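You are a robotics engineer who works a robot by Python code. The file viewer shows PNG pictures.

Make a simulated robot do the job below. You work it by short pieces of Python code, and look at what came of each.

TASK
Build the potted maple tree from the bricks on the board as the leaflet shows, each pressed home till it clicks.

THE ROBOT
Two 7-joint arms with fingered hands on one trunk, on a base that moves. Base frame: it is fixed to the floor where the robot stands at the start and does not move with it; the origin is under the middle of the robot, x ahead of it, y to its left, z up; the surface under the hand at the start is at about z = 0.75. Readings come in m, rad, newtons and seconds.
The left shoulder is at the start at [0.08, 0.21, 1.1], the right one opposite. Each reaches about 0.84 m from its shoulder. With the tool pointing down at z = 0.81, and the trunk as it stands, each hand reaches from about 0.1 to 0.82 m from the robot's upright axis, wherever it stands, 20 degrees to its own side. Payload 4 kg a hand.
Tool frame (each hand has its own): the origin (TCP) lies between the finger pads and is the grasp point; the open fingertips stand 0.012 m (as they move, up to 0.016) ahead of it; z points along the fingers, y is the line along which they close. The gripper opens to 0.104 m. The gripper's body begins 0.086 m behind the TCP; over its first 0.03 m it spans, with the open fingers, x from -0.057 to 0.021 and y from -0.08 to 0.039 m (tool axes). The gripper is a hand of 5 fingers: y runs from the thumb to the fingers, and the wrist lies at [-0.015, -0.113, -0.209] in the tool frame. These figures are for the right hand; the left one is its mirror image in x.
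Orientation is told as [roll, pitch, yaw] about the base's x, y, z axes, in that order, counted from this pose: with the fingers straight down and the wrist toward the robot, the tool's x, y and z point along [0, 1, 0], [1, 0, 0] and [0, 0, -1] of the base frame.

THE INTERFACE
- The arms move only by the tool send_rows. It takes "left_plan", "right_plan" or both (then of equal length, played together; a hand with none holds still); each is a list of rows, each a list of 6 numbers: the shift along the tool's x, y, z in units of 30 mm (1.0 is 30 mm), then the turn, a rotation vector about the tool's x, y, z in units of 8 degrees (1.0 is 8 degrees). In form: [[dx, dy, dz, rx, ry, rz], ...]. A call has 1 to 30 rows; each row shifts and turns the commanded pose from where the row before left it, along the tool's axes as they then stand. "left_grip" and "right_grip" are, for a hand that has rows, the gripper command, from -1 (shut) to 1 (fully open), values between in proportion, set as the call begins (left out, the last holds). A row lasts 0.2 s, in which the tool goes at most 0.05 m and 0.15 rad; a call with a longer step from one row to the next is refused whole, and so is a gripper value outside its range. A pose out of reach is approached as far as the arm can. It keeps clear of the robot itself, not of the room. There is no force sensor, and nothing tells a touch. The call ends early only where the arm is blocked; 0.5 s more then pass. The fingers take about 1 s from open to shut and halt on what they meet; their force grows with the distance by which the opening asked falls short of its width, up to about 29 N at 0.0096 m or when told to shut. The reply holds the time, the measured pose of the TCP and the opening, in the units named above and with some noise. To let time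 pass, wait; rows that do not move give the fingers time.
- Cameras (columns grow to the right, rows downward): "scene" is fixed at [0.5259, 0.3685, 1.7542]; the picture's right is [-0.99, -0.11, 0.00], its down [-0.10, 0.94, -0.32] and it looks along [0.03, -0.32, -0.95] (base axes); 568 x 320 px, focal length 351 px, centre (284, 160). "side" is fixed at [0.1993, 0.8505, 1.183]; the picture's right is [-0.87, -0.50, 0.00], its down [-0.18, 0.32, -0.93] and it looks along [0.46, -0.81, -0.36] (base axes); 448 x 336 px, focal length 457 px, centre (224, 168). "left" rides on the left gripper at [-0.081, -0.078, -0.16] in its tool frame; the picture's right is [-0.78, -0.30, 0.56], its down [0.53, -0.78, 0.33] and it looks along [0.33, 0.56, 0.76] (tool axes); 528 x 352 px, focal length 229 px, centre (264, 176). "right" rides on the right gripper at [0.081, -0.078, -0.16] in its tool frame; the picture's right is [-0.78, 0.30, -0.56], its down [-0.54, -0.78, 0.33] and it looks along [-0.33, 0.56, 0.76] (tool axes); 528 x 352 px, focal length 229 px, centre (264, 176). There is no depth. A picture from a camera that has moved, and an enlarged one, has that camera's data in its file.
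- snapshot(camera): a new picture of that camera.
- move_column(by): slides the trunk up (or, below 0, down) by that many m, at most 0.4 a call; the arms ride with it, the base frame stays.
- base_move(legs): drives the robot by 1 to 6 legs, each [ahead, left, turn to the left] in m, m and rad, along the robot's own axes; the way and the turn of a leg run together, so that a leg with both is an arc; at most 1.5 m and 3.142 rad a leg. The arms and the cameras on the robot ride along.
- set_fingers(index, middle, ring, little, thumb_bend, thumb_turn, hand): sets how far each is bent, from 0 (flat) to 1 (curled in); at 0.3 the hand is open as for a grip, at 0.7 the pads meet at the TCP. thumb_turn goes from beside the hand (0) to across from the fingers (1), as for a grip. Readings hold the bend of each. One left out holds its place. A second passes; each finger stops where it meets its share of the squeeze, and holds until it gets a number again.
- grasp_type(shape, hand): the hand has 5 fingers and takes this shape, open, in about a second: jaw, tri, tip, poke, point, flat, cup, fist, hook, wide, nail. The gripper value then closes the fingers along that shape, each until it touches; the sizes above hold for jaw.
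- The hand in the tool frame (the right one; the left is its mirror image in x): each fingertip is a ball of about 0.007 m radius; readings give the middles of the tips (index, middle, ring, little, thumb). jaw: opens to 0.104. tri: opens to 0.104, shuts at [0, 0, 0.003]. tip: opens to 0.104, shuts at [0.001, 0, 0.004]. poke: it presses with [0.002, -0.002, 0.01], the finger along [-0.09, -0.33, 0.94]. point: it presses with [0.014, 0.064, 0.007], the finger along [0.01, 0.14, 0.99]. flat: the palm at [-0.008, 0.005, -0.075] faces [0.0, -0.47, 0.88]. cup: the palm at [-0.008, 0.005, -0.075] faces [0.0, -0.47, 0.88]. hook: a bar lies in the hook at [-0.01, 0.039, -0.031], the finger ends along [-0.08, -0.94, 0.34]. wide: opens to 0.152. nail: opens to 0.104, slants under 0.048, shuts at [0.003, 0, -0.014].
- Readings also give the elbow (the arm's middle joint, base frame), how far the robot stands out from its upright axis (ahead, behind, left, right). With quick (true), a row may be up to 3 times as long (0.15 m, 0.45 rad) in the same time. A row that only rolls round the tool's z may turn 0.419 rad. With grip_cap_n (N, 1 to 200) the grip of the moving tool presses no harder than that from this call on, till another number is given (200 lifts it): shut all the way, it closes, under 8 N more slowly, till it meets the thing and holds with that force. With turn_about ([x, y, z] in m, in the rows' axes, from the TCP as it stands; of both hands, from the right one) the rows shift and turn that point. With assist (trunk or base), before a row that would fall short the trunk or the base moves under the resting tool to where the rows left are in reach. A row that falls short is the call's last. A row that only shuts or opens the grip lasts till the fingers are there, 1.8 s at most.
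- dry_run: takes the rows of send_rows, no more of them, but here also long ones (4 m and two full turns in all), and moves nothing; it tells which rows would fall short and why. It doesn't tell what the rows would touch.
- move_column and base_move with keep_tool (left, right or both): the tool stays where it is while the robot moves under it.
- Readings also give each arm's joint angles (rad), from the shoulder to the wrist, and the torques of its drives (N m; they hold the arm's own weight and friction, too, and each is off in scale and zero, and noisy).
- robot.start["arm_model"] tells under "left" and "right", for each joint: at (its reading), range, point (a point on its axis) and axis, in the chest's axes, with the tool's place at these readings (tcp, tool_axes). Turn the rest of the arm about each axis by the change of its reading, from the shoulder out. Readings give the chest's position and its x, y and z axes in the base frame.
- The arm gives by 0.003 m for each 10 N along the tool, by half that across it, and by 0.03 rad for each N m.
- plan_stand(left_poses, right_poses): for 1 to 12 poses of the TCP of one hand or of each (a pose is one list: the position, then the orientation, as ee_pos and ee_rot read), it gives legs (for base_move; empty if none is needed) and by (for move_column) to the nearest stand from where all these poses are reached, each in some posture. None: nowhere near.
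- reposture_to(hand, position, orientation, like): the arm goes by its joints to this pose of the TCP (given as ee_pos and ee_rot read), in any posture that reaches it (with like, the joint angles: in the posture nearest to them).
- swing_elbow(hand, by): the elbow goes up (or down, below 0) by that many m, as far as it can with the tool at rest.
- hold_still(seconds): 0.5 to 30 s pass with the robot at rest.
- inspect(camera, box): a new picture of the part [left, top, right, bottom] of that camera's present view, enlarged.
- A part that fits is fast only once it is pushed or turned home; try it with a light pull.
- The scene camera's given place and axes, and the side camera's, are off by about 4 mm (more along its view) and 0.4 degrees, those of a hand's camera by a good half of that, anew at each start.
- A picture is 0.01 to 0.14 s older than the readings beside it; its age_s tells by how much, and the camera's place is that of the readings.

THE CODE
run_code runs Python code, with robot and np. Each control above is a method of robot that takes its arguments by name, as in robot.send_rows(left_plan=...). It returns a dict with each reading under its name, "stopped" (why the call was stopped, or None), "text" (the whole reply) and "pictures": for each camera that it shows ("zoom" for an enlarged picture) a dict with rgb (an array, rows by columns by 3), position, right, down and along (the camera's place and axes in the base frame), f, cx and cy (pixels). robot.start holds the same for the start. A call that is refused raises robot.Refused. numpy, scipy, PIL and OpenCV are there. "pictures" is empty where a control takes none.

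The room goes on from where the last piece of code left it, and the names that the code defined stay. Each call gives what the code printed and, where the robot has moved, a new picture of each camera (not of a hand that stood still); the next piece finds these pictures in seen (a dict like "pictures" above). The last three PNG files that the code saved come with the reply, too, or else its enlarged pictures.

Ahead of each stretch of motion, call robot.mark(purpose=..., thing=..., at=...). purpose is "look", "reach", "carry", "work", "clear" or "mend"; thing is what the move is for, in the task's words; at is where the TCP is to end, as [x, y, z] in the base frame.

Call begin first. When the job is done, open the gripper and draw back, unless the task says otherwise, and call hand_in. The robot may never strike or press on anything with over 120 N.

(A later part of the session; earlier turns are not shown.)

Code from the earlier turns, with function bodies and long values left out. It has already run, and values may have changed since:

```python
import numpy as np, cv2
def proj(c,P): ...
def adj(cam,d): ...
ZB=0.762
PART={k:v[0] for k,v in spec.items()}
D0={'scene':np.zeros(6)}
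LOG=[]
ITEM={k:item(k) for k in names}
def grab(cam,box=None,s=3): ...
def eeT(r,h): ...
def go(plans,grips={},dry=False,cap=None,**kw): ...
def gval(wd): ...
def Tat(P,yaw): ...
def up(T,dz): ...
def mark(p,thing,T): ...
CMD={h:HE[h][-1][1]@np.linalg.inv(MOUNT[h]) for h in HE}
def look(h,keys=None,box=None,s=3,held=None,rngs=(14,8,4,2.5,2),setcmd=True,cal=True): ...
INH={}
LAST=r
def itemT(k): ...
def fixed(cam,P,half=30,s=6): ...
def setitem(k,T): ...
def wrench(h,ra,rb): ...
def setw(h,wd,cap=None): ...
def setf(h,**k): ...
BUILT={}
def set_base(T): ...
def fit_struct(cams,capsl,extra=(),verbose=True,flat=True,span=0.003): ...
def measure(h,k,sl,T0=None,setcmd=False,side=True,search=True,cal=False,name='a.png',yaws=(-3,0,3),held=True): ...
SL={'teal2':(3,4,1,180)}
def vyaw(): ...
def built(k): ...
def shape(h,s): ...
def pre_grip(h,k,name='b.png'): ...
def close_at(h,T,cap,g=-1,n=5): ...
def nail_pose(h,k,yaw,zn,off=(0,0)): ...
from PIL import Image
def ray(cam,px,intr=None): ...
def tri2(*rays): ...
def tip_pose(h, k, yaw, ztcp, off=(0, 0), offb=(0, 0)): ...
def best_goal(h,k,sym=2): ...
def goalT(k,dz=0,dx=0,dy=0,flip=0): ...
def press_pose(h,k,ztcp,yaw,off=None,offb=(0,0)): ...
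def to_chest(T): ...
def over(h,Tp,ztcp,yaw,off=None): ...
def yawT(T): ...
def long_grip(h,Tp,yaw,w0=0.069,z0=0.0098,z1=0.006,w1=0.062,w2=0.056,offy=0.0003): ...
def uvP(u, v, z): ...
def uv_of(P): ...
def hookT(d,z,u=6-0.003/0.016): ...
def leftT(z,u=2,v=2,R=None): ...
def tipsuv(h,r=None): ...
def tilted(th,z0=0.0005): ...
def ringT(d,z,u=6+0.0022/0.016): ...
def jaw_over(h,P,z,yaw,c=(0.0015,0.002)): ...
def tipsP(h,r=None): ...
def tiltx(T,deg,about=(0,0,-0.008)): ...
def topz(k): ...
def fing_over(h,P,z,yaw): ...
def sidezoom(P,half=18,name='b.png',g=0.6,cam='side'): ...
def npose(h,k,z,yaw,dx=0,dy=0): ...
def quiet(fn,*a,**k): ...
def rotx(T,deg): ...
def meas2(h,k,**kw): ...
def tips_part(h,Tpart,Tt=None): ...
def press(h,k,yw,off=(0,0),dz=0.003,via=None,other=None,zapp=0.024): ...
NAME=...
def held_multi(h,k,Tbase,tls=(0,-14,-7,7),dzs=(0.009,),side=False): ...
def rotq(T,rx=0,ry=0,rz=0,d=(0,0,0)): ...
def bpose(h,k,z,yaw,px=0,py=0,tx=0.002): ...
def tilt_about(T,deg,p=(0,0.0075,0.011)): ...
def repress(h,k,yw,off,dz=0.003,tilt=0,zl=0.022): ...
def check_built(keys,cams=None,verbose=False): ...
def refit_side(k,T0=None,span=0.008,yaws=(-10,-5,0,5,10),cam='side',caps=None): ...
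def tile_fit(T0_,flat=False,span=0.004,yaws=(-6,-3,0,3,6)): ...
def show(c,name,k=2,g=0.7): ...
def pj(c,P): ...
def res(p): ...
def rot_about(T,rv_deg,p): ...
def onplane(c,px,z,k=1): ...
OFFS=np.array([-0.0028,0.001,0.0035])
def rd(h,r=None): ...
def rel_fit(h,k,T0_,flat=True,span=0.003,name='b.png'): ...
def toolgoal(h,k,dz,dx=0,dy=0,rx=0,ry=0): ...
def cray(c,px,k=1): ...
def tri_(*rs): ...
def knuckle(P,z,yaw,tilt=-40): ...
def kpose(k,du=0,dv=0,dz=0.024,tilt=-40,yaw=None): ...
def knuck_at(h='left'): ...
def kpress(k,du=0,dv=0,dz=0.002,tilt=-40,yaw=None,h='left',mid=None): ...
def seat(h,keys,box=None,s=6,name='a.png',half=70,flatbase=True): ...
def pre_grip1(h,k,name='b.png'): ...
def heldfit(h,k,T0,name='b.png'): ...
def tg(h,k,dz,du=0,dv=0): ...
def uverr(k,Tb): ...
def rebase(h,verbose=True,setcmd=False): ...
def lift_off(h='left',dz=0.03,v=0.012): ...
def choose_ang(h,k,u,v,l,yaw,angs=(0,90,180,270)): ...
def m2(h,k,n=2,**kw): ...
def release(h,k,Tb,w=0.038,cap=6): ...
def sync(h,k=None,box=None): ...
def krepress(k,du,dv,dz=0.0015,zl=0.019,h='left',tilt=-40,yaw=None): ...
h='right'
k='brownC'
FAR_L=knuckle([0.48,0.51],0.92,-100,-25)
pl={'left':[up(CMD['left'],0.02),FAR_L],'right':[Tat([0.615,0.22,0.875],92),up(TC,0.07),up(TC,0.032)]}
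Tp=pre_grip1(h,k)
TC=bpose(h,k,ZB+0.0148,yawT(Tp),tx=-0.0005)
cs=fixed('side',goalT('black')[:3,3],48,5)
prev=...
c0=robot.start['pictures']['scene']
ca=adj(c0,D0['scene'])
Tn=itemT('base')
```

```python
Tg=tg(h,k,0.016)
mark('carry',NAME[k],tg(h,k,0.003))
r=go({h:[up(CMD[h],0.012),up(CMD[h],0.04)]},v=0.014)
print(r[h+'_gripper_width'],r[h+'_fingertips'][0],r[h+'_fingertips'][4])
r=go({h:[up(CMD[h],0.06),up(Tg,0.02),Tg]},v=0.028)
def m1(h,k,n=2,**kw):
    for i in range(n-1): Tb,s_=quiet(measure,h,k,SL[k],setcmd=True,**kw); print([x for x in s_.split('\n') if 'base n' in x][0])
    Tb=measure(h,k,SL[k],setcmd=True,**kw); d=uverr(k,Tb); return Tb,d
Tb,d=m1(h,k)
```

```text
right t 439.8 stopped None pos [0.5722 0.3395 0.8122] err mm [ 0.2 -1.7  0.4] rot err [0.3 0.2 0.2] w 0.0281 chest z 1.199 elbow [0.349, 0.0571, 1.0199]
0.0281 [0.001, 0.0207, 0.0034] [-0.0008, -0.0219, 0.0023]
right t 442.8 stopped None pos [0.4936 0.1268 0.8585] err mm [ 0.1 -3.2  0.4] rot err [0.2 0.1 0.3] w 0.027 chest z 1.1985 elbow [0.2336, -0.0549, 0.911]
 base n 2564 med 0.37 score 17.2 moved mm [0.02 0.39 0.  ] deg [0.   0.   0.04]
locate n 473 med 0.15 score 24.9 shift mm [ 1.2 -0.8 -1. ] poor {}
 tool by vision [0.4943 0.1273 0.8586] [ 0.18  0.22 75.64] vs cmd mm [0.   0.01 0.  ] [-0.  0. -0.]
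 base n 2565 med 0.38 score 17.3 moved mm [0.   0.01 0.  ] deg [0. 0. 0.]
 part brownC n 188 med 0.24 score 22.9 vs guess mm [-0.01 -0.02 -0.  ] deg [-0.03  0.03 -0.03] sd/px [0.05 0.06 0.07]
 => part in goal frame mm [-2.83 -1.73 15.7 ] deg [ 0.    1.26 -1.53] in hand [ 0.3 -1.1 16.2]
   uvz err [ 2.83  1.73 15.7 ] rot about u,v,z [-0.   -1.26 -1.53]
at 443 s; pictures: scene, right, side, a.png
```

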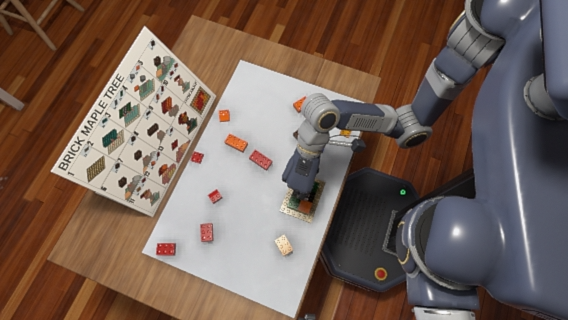

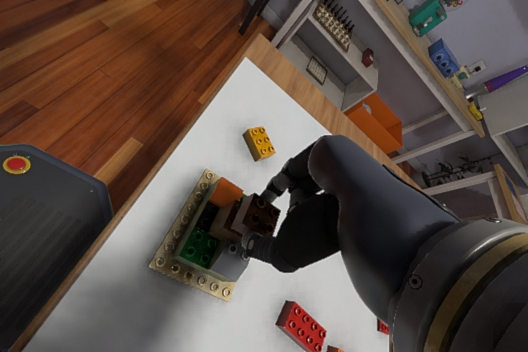

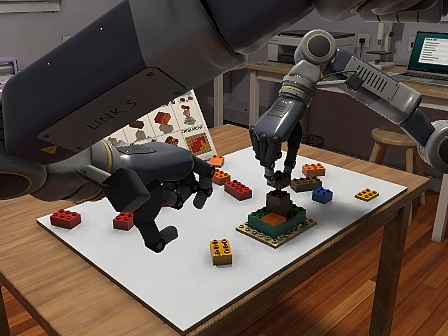

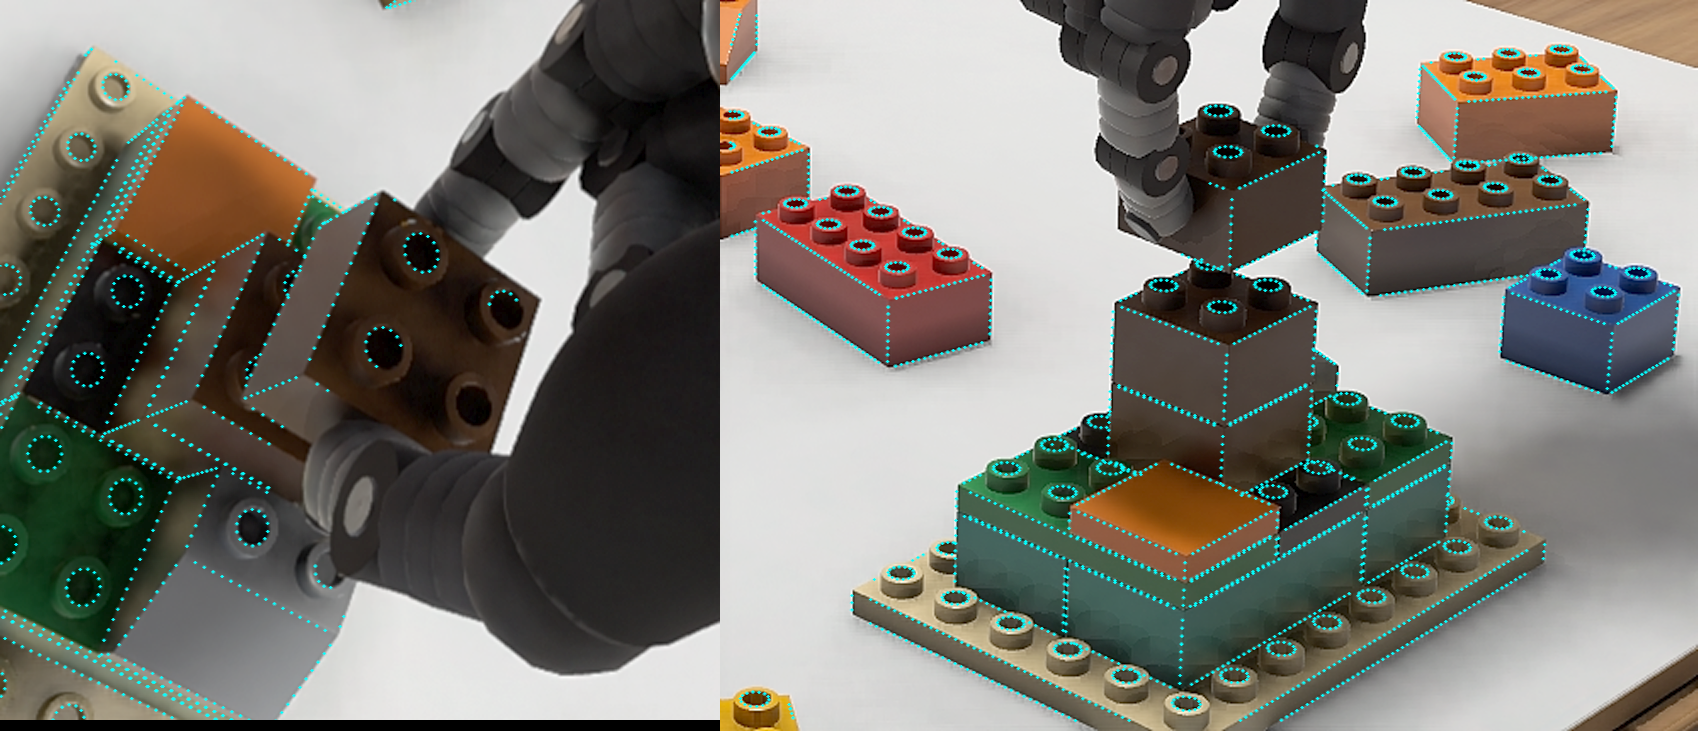

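```python
r=go({h:[tg(h,k,0.0068,0.0009,0.0005)]},v=0.005)
Tb,d=m1(h,k,1)
```

```text
right t 443.9 stopped None pos [0.4953 0.1297 0.8503] err mm [1.8 0.5 0.6] rot err [-0.   0.2 -0.3] w 0.0279 chest z 1.1984 elbow [0.2301, -0.0576, 0.908]
locate n 416 med 0.16 score 25.0 shift mm [ 0.  -2.6  0.6] poor {}
 tool by vision [0.4942 0.1297 0.8499] [ 0.37 -1.1  77.01] vs cmd mm [0.67 0.52 0.2 ] [ 0.11  0.2  -0.16]
 base n 2546 med 0.37 score 17.3 moved mm [ 0.03 -0.03  0.  ] deg [0.   0.   0.03]
 part brownC n 182 med 0.25 score 22.4 vs guess mm [0.36 0.23 0.2 ] deg [-0.13 -0.03  0.55] sd/px [0.05 0.06 0.07]
 => part in goal frame mm [ 0.13 -1.2   7.21] deg [0.15 0.07 0.36] in hand [ 0.  -0.8 16.1]
   uvz err [-0.13  1.2   7.21] rot about u,v,z [-0.15 -0.07  0.36]
at 444 s; pictures: scene, right, side, a.png
```

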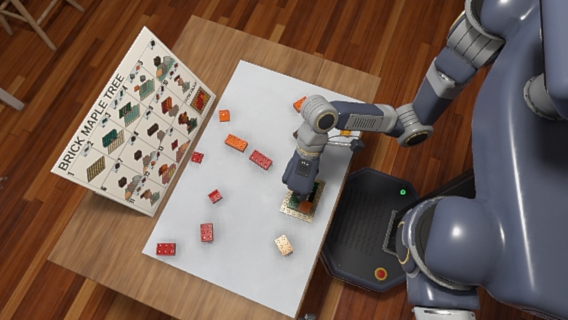

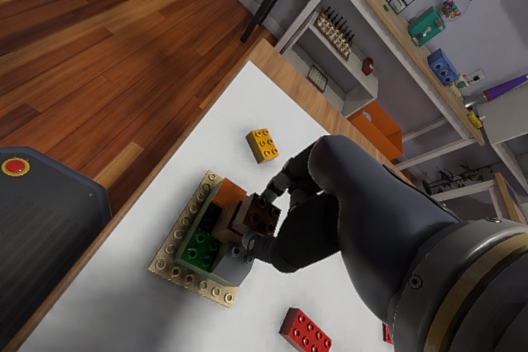

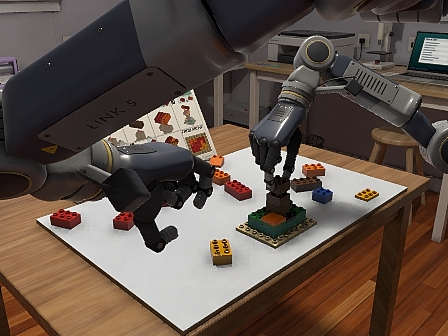

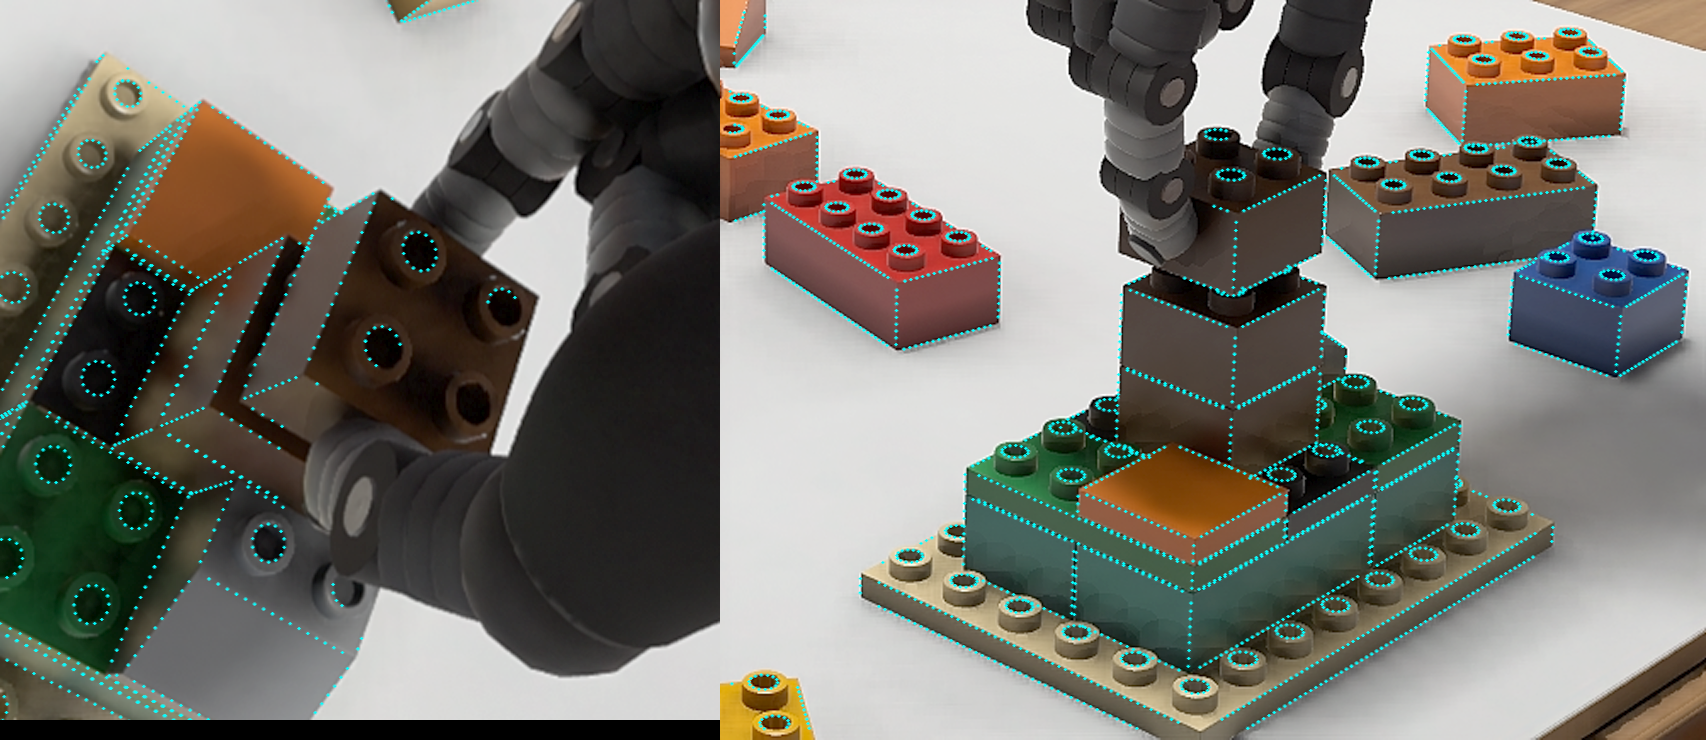

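```python
r=go({h:[tg(h,k,0.0060),tg(h,k,0.0028)]},v=0.002,blend=0.001)
Tb,d=m1(h,k,1)
```

```text
right t 445.0 stopped None pos [0.4927 0.1301 0.845 ] err mm [-0.2  0.2 -0.5] rot err [-0.1 -0.4  0.2] w 0.0279 chest z 1.1985 elbow [0.2249, -0.0635, 0.9069]
locate n 413 med 0.18 score 25.0 shift mm [ 0.3 -2.4  0.6] poor {}
 tool by vision [0.4927 0.1302 0.8456] [-0.07 -1.26 76.98] vs cmd mm [-0.25  0.29  0.09] [ 0.02 -0.29  0.32]
 base n 2512 med 0.34 score 17.2 moved mm [-0.03  0.19  0.  ] deg [ 0.    0.   -0.02]
 part brownC n 186 med 0.22 score 22.9 vs guess mm [-0.18 -0.32  0.58] deg [-0.33  0.53 -0.48] sd/px [0.05 0.06 0.07]
 => part in goal frame mm [-0.29  0.25  3.47] deg [ 0.15  0.36 -0.14] in hand [ 0.1 -1.1 15.5]
   uvz err [ 0.29 -0.25  3.47] rot about u,v,z [-0.15 -0.36 -0.14]
at 445 s; pictures: scene, right, side, a.png
```

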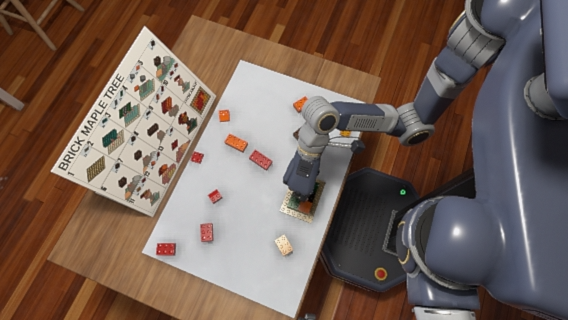

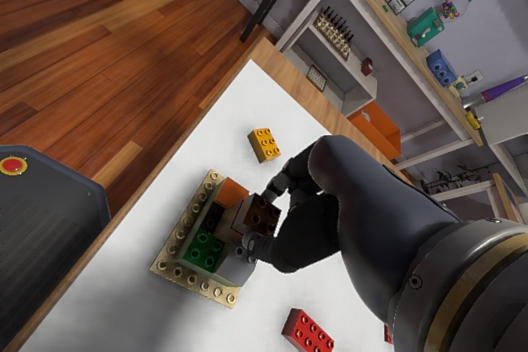

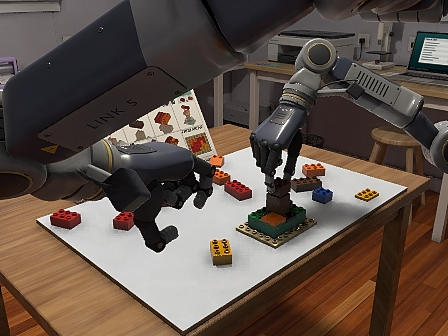

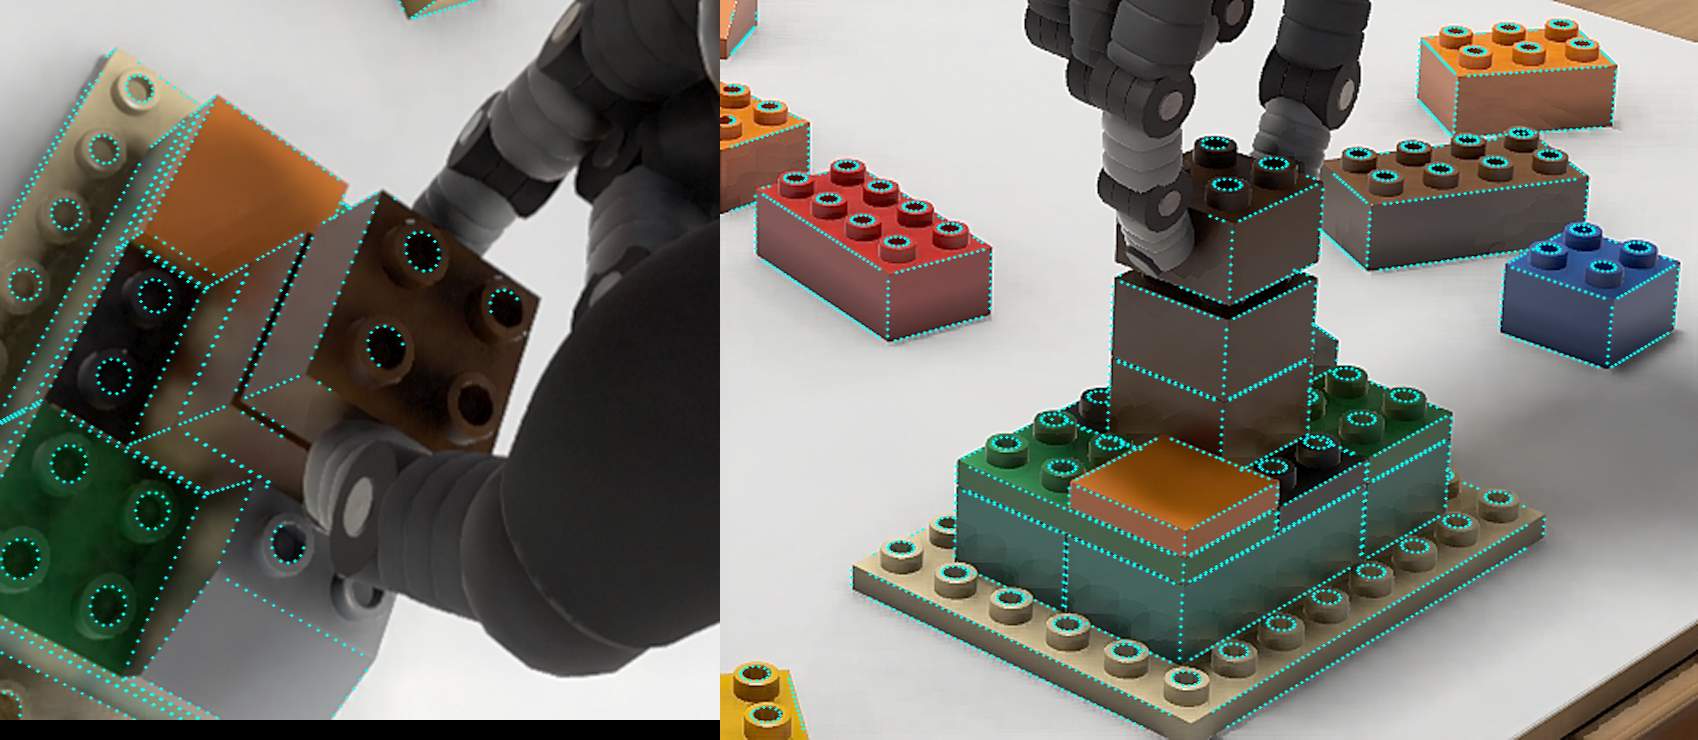

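```python
def release1(h,k,Tb,w=0.038,cap=6):
    mark('clear',NAME[k],up(CMD[h],0.024))
    r=setw(h,w,cap)
    Tb,s_=quiet(measure,h,k,SL[k],T0=Tb,setcmd=True,held=False); d=uverr(k,Tb); setitem(k,Tb)
    ok=abs(d[0])<0.8 and abs(d[1])<0.8 and d[2]<4.4
    print('captured',ok); return Tb,ok
def ppose(k,yaw,dz,du=0,dv=0):
    u,v,l,a=SL[k]; P=uvP(u+du,v+dv,0)
    return Tat([P[0],P[1],topz(k)+dz],yaw)
Tb,ok=release1(h,k,Tb)
assert ok
yw=vyaw()+90
Pa=ppose(k,yw,0.025)
mark('work',NAME[k],ppose(k,yw,0.003))
r=go({h:[up(CMD[h],0.015),Pa]},v=0.012)
r=setw(h,0.005,200)
def tips_uv(h,r=None):
    r=r or LAST; Tt=CMD[h]; tp=np.array(r[h+'_fingertips'])[[0,4]]
    return np.array([uv_of(Tt[:3,:3]@t+Tt[:3,3]) for t in tp]).round(2)
Tb,s_=quiet(measure,h,k,SL[k],T0=Tb,setcmd=True,held=False); d=uverr(k,Tb)
print(tips_uv(h),(topz(k)-ZB)*1e3)
```

```text
right t 446.5 stopped None pos [0.4925 0.13   0.8448] err mm [-0.1 -0.2 -0.8] rot err [-0.2 -0.   0. ] w 0.0367 chest z 1.1984 elbow [0.2249, -0.0635, 0.9069]
[[0.0002, 0.0261, 0.0047], [-0.0076, -0.004, -0.0484], [0.0004, -0.026, 0.0034]] [0.55, 0.94, 0.96, 0.97, 0.56, 1.0] [-0.26, 10.38, 0.02, 4.37, 0.63, 0.48, -0.02]
   uvz err [ 0.26 -0.2   3.48] rot about u,v,z [-0.22 -0.19 -0.07]
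captured True
right t 447.9 stopped None pos [0.4935 0.1293 0.8719] err mm [ 0.8 -0.3  1. ] rot err [-0.   0.1 -0. ] w 0.0364 chest z 1.1985 elbow [0.2346, -0.0425, 0.9101]
right t 449.2 stopped None pos [0.4937 0.1289 0.8724] err mm [ 1.  -0.7  1.5] rot err [ 0.1  0.  -0. ] w 0.0042 chest z 1.1985 elbow [0.2346, -0.0425, 0.9101]
[[0.0014, 0.0105, 0.0033], [-0.0076, -0.004, -0.0484], [0.0002, -0.011, 0.0029]] [0.67, 0.93, 0.95, 0.96, 0.68, 1.0] [-0.06, 10.54, 0.16, 4.43, 0.62, 0.46, 0.0]
   uvz err [ 0.19 -0.25  3.61] rot about u,v,z [ 0.05 -0.06  0.1 ]
[[  3.4    2.9  112.7 ]
 [  4.75   2.96 113.06]] 89.60015004854793
at 449 s; pictures: scene, right, side, a.png
```

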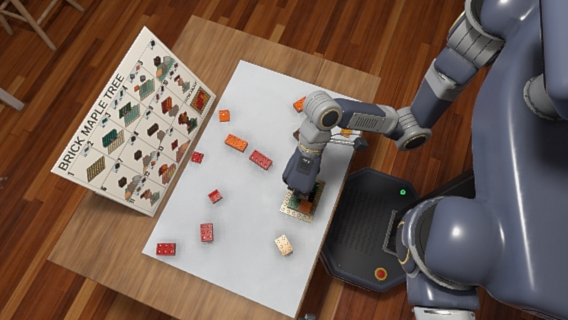

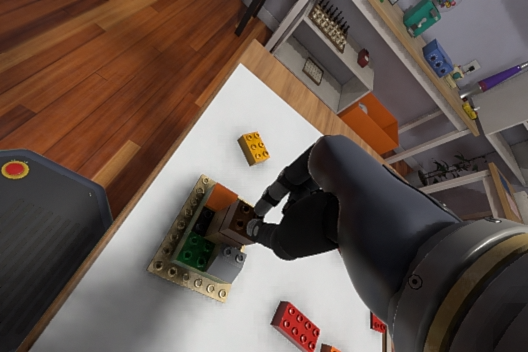

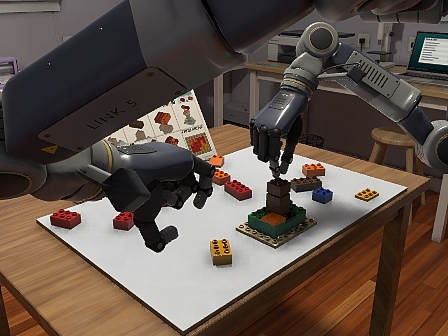

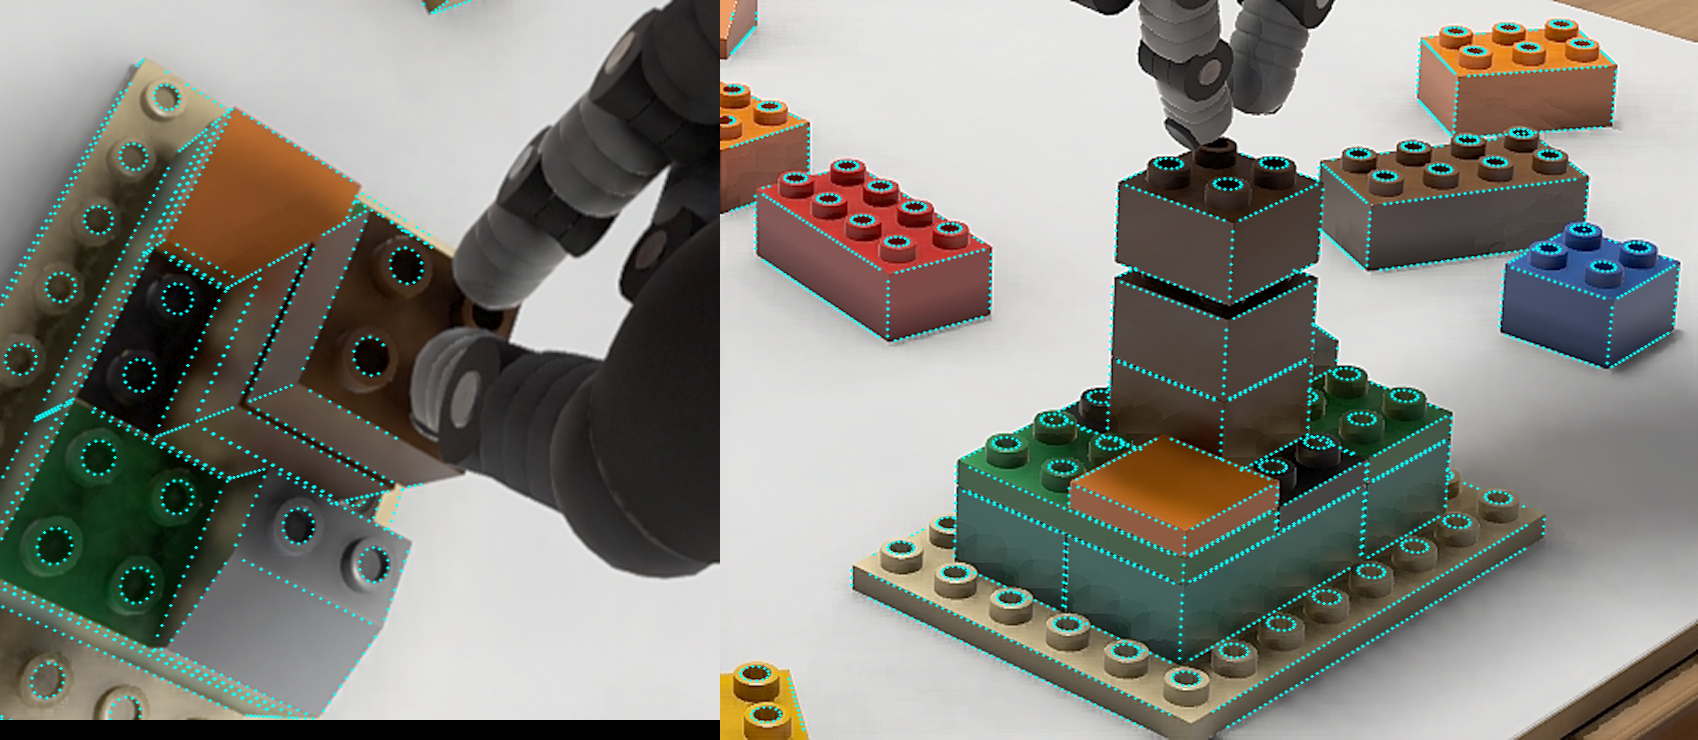

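```python
def tpress(h,k,yaw,dz=0.005,du=0,dv=0,mid=0.019,v=0.005):
    Pb=ppose(k,yaw,dz,du,dv); Pm=ppose(k,yaw,mid,du,dv)
    mark('work',NAME[k],Pb)
    ra=LAST
    rb=go({h:[Pm,Pb]},v=v,blend=0.002)
    F=wrench(h,ra,rb)[0]
    print('force',F.round(1),'tips',rb[h+'_fingertips'][0],rb[h+'_fingertips'][4],rb[h+'_bend'])
    return rb
rb=tpress(h,k,yw,0.005,0,0.04)
sidezoom(goalT(k)[:3,3],half=30,name='c.png',g=0.5)
c=grab('right',[205,160,305,270],6); show(c,'b.png',1,0.5)
```

```text
right t 451.1 stopped None pos [0.4923 0.131  0.858 ] err mm [-1.   1.5  7.1] rot err [ 0.1 -0.4 -0.1] w 0.0037 chest z 1.198 elbow [0.2292, -0.0513, 0.9095]
force [  0.4  -3.2 -17.1] tips [0.0013, 0.0081, 0.0045] [0.0011, -0.0123, 0.0028] [0.68, 0.93, 0.95, 0.96, 0.68, 1.0]
b.png (660, 600, 3) 1
at 451 s; pictures: scene, right, side, c.png, b.png
```

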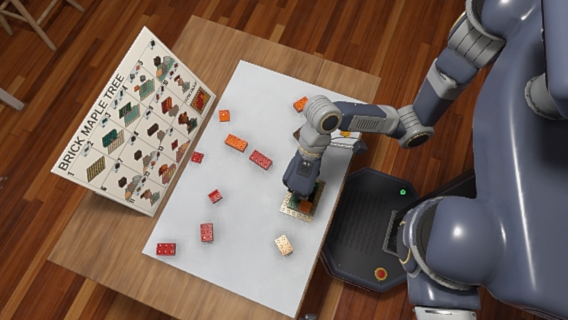

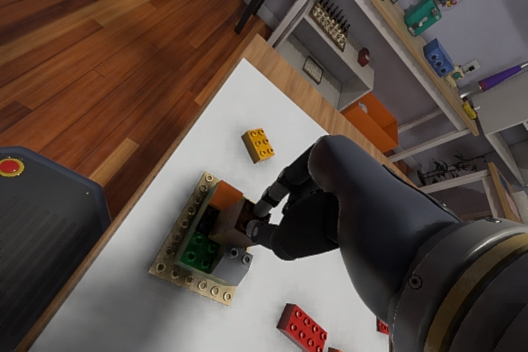

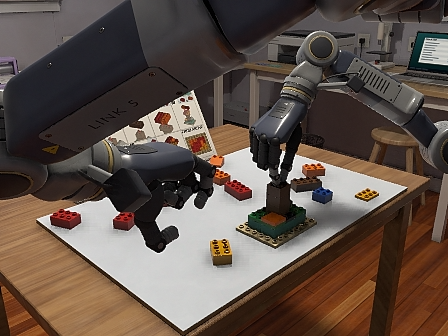

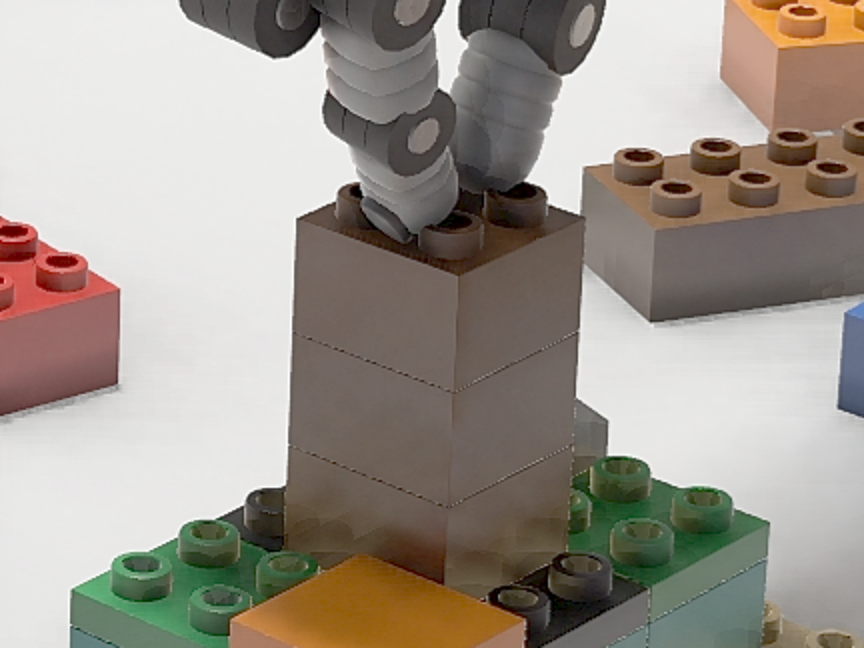

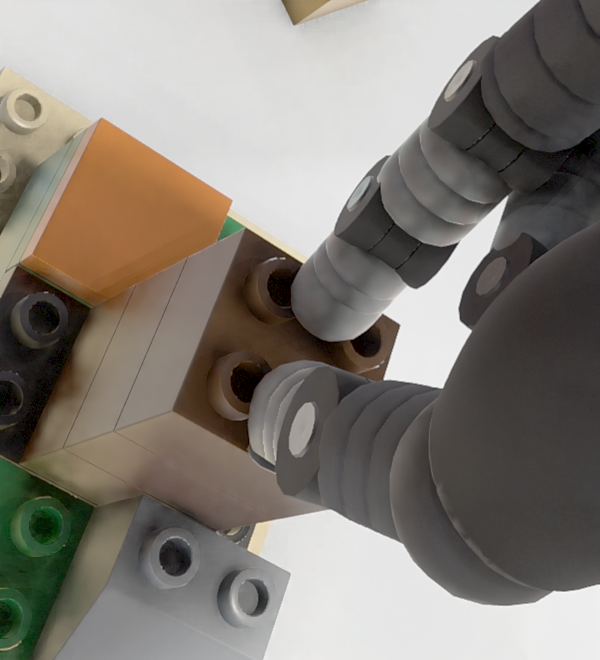

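```python
built(k)
def corners(k,T=None):
    T=itemT(k) if T is None else T; nx,ny,_=PART[k]
    return np.array([(T@np.array([sx*nx*0.008,sy*ny*0.008,0,1]))[:3] for sx,sy in((1,1),(1,-1),(-1,-1),(-1,1))])
def room(k,Tt,R=0.11):
    for j in ITEM:
        if j==k or j in BUILT: continue
        C=(corners(j)-Tt[:3,3])@Tt[:3,:3]*1e3
        if np.linalg.norm(C[:,:2],axis=1).min()<R*1e3: print(j,C[:,:2].round(0).tolist())
h='right';k='brown24'
Tq=bpose(h,k,ZB+0.0145,-43,tx=0); room(k,Tq)
print(quiet(go,{h:[up(CMD[h],0.04),up(Tq,0.09),Tq]},dry=True)[0].split('\n')[0])
print(yawT(itemT(k)))
```

```text
orange23 [[-32.0, 60.0], [-35.0, 91.0], [-83.0, 86.0], [-79.0, 54.0]]
yplate [[-92.0, -104.0], [-78.0, -75.0], [-122.0, -55.0], [-135.0, -84.0]]
blue [[1.0, -87.0], [17.0, -60.0], [-11.0, -44.0], [-27.0, -72.0]]
every row is in reach
46.9530460277695
at 451 s; pictures: scene, side
```

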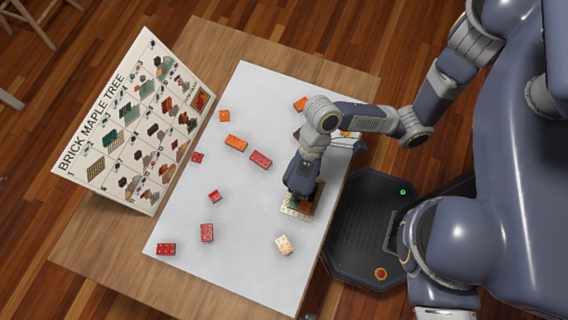

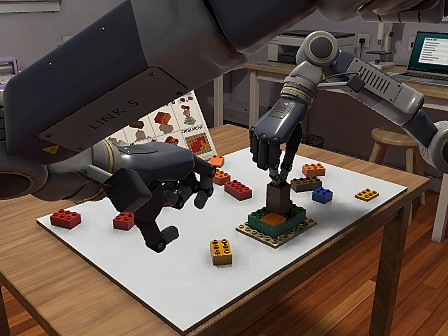

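```python
mark('clear',NAME['brownC'],up(CMD[h],0.03))
r=lift_off(h,0.028)
mark('reach',NAME[k],Tq)
r=go({h:[up(CMD[h],0.015),up(Tq,0.09),up(Tq,0.032)]},grips={h:gval(0.038)},cap=6,v=0.035)
Tp=pre_grip1(h,k)
cs=fixed('side',goalT('black')[:3,3]+[0,0,0.01],48,5); fit_struct([cs],[[]])
sidezoom(goalT('brownB')[:3,3],half=34,name='c.png',g=0.5)
```

```text
right t 452.6 stopped None pos [0.4946 0.1296 0.8772] err mm [ 1.3  0.1 -1.7] rot err [-0.1 -0.3 -0.2] w 0.0057 chest z 1.1982 elbow [0.2401, -0.0426, 0.9123]
right t 457.2 stopped None pos [ 0.5063 -0.0715  0.8016] err mm [-2.1 -0.6 -1.2] rot err [-0.4 -0.1 -0. ] w 0.0374 chest z 1.1982 elbow [0.165, -0.1352, 0.8996]
locate n 949 med 0.25 score 22.8 shift mm [ 4.1  0.9 -0.3] poor {'orange23': 0.92}
 tool by vision [ 0.5069 -0.0718  0.8023] [ -0.16  -0.3  -43.  ] vs cmd mm [-1.42 -0.9  -0.46] [-0.32 -0.12  0.  ]
 part brown24 n 183 med 0.21 score 23.2 vs guess mm [0.02 0.13 0.  ] deg [-0.    0.    0.01] sd/px [0.04 0.05 0.  ]
 part in hand mm [ 1.9 -0.1 46. ] yaw 47.0
[[-1.3, -25.8, 42.4], [-1.5, 27.9, 43.1]]
 base n 1450 med 0.27 score 19.6 moved mm [ 0.01 -0.38  0.  ] deg [ 0.   -0.   -0.07]
at 457 s; pictures: scene, right, side, b.png, c.png
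```

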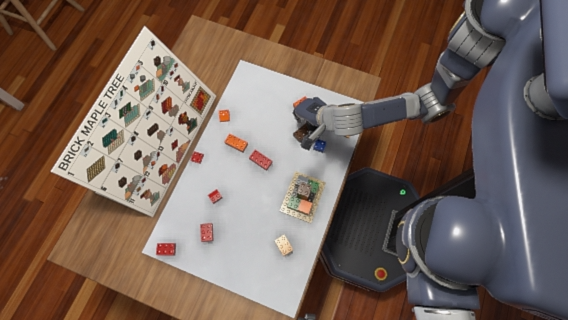

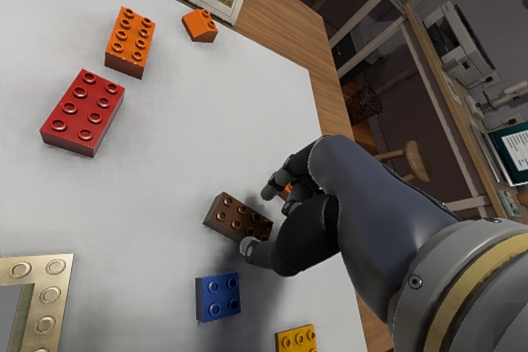

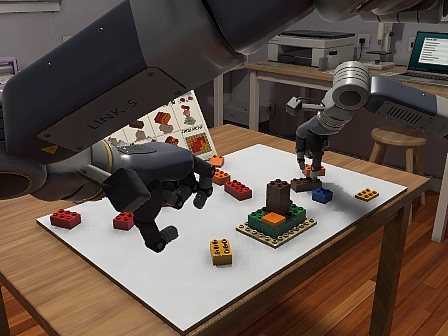

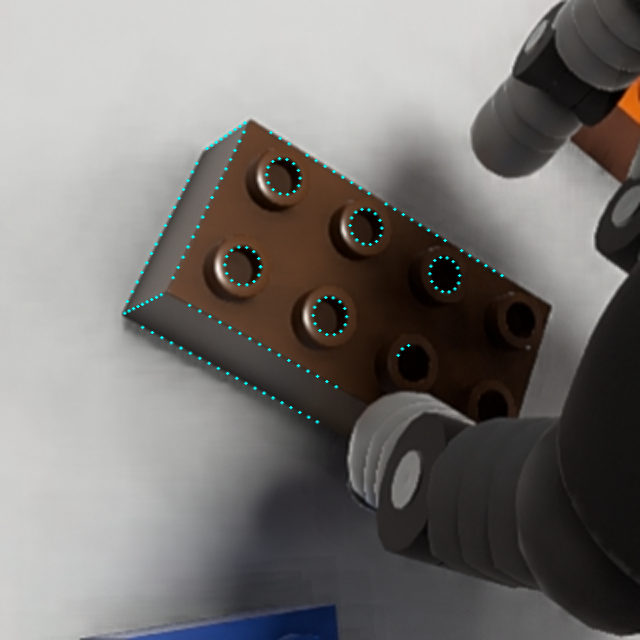

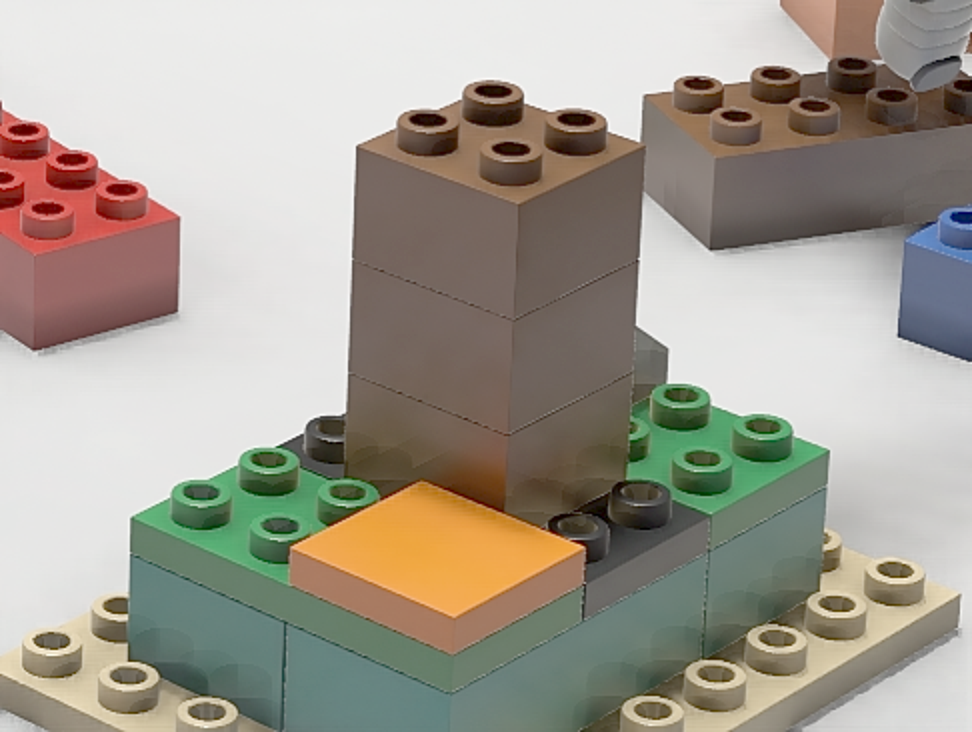

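```python
Tq=bpose(h,k,ZB+0.0150,yawT(Tp)-90,tx=0.0006)
r=go({h:[up(Tq,0.018),Tq]},v=0.012)
cf,s_=quiet(look,h,keys=[j for j in ITEM if j!='base' and j not in BUILT],cal=False)
tp_=tips_part(h,itemT(k))[[0,4]]; print(tp_.round(1).tolist())
if abs(tp_[:,0].mean())<1.6:
    r=setw(h,0.025,6)
    Tb=heldfit(h,k,itemT(k))
    choose_ang(h,k,4,3,14,-15,(0,180))
```

```text
right t 458.4 stopped None pos [ 0.5085 -0.0702  0.7722] err mm [0.5 1.  0.9] rot err [ 0.2  0.1 -0.4] w 0.0374 chest z 1.1982 elbow [0.1613, -0.1417, 0.898]
[[-0.4, -26.4, 12.0], [-0.0, 27.3, 13.1]]
right t 459.5 stopped None pos [ 0.5085 -0.0707  0.7718] err mm [ 0.3  0.6 -0.3] rot err [0.  0.1 0. ] w 0.0298 chest z 1.1982 elbow [0.1613, -0.1417, 0.898]
[[0.0001, 0.0204, 0.0045], [-0.0079, -0.0045, -0.0522], [-0.0008, -0.0222, 0.0019]] [0.59, 0.96, 0.98, 0.99, 0.58, 1.0] [0.02, 5.08, 0.89, 4.79, -0.57, 0.21, -0.05]
locate n 758 med 0.28 score 23.3 shift mm [4.1 2.  0.2] poor {}
 tool by vision [ 0.5082 -0.0718  0.7717] [  0.1    0.1  -43.51] vs cmd mm [ 0.02 -0.47 -0.47] [-0.02  0.01  0.02]
 part brown24 n 143 med 0.14 score 23.5 vs guess mm [-0.19  0.37  0.93] deg [0.2  0.56 0.18] sd/px [0.07 0.2  0.34]
 in hand [ 1.  -1.2 14.5] z-ZB 0.9 tilt [ 0.6 -0.2] tips [[-1.2, -21.5, 10.2], [-1.6, 21.1, 12.4]]
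ang 180 tool yaw -15.7
at 459 s; pictures: scene, right, side, b.png
```

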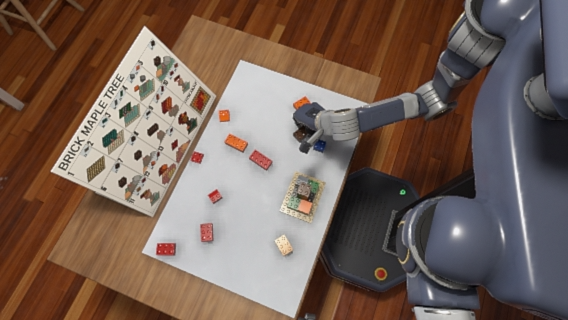

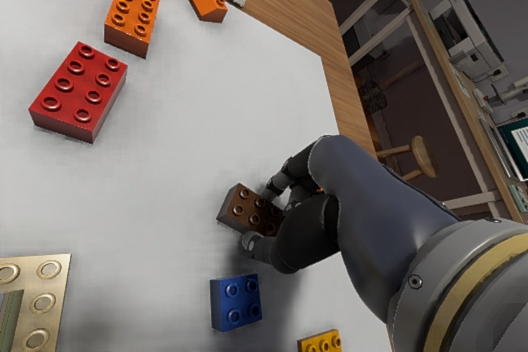

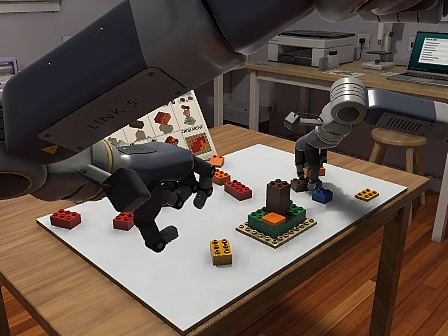

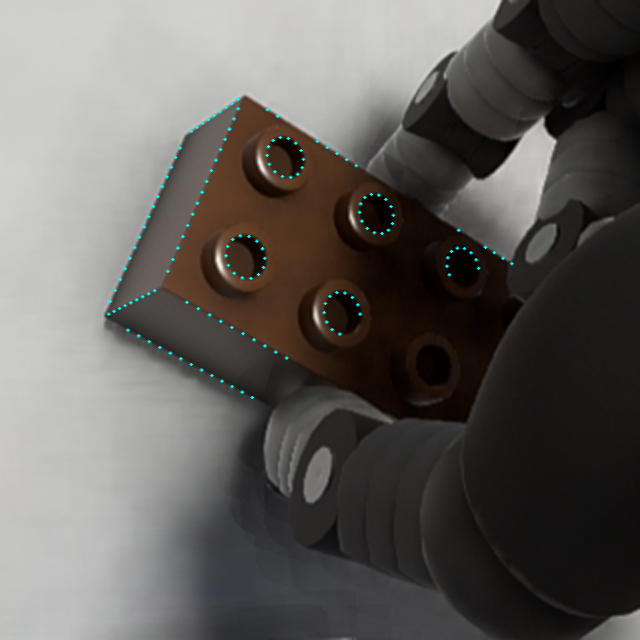

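```python
mark('carry',NAME[k],tg(h,k,0.003))
r=go({h:[up(CMD[h],0.010),up(CMD[h],0.03)]},v=0.009)
print(r[h+'_gripper_width'],r[h+'_fingertips'][0],r[h+'_fingertips'][4])
Tb=heldfit(h,k,CMD[h]@INH[h])
```

```text
right t 460.8 stopped None pos [ 0.5068 -0.0707  0.8004] err mm [-1.5  1.1 -1.3] rot err [0.  0.1 0. ] w 0.0281 chest z 1.1982 elbow [0.1641, -0.137, 0.8978]
0.0281 [0.001, 0.02, 0.0041] [0.0004, -0.0222, 0.0029]
locate n 947 med 0.26 score 22.7 shift mm [ 3.4  1.7 -1.2] poor {'orange23': 0.9}
 tool by vision [ 0.5071 -0.071   0.8004] [  0.08   0.1  -43.52] vs cmd mm [-1.07  0.77 -1.3 ] [-0.02  0.01 -0.  ]
 part brown24 n 133 med 0.15 score 22.2 vs guess mm [-0.86  0.58 -1.88] deg [-0.63 -0.73 -0.21] sd/px [0.07 0.25 0.41]
 in hand [ 1.  -0.9 15.1] z-ZB 29.0 tilt [-0.2  0.4] tips [[-0.2, -21.0, 10.8], [-0.5, 21.2, 12.4]]
at 461 s; pictures: scene, right, side, b.png
```

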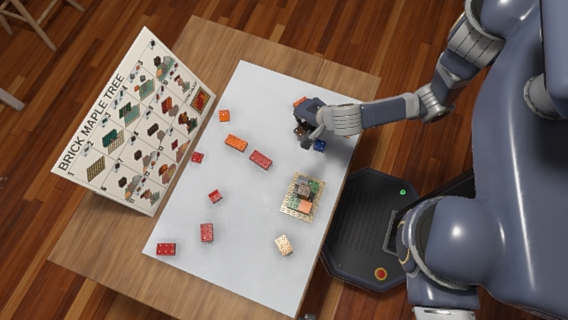

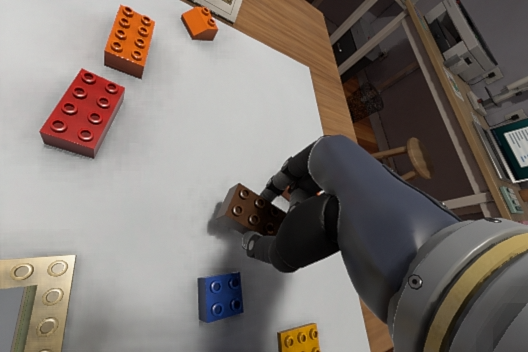

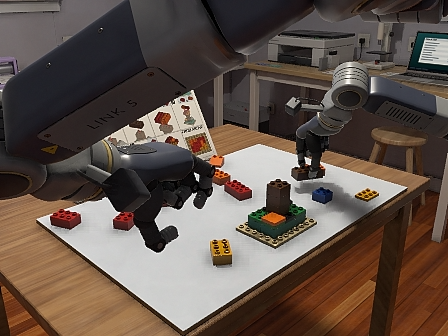

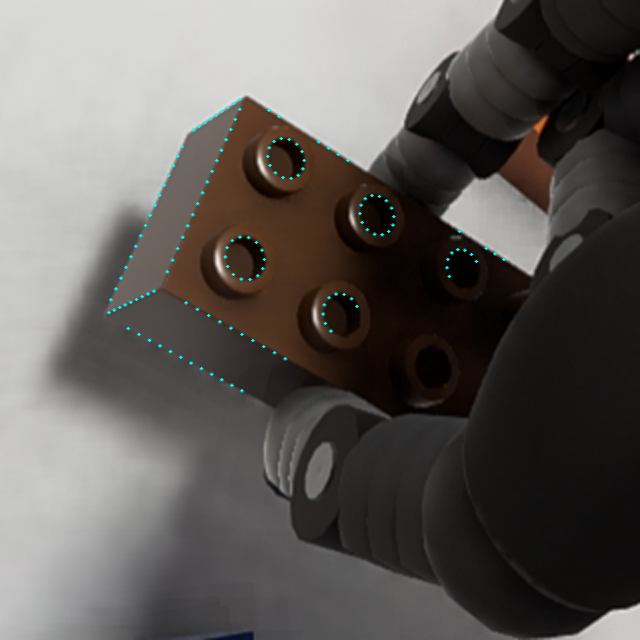

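```python
Tg=tg(h,k,0.015)
Wm=Tat([0.502,-0.02,Tg[2,3]+0.012],-32)
wp=[Wm,up(Tg,0.015),Tg]
print(quiet(go,{h:wp},dry=True)[0].split('\n')[0])
r=go({h:wp},v=0.028)
Tb,d=m1(h,k)
```

```text
every row is in reach
right t 463.4 stopped None pos [0.4943 0.1254 0.8755] err mm [ 0.9 -2.6 -0.4] rot err [-0.2  0.   0.3] w 0.0281 chest z 1.1982 elbow [0.2142, -0.0411, 0.9101]
 base n 2608 med 0.41 score 17.0 moved mm [0.06 0.32 0.  ] deg [ 0.   -0.   -0.04]
locate n 1187 med 0.26 score 24.7 shift mm [2.2 1.6 0.2] poor {}
 tool by vision [0.4944 0.1261 0.8754] [  0.12   0.39 -15.28] vs cmd mm [ 0.  0. -0.] [-0. -0. -0.]
 base n 2606 med 0.41 score 17.0 moved mm [0. 0. 0.] deg [ 0. -0.  0.]
 part brown24 n 296 med 0.34 score 21.8 vs guess mm [-0.    0.    0.01] deg [ 0.  0. -0.] sd/px [0.06 0.06 0.08]
 => part in goal frame mm [-1.84 -1.24 14.74] deg [0.09 0.11 0.47] in hand [ 1.1 -1.2 14.8]
   uvz err [ 1.84  1.24 14.74] rot about u,v,z [-0.09 -0.11  0.47]
at 463 s; pictures: scene, right, side, a.png
```

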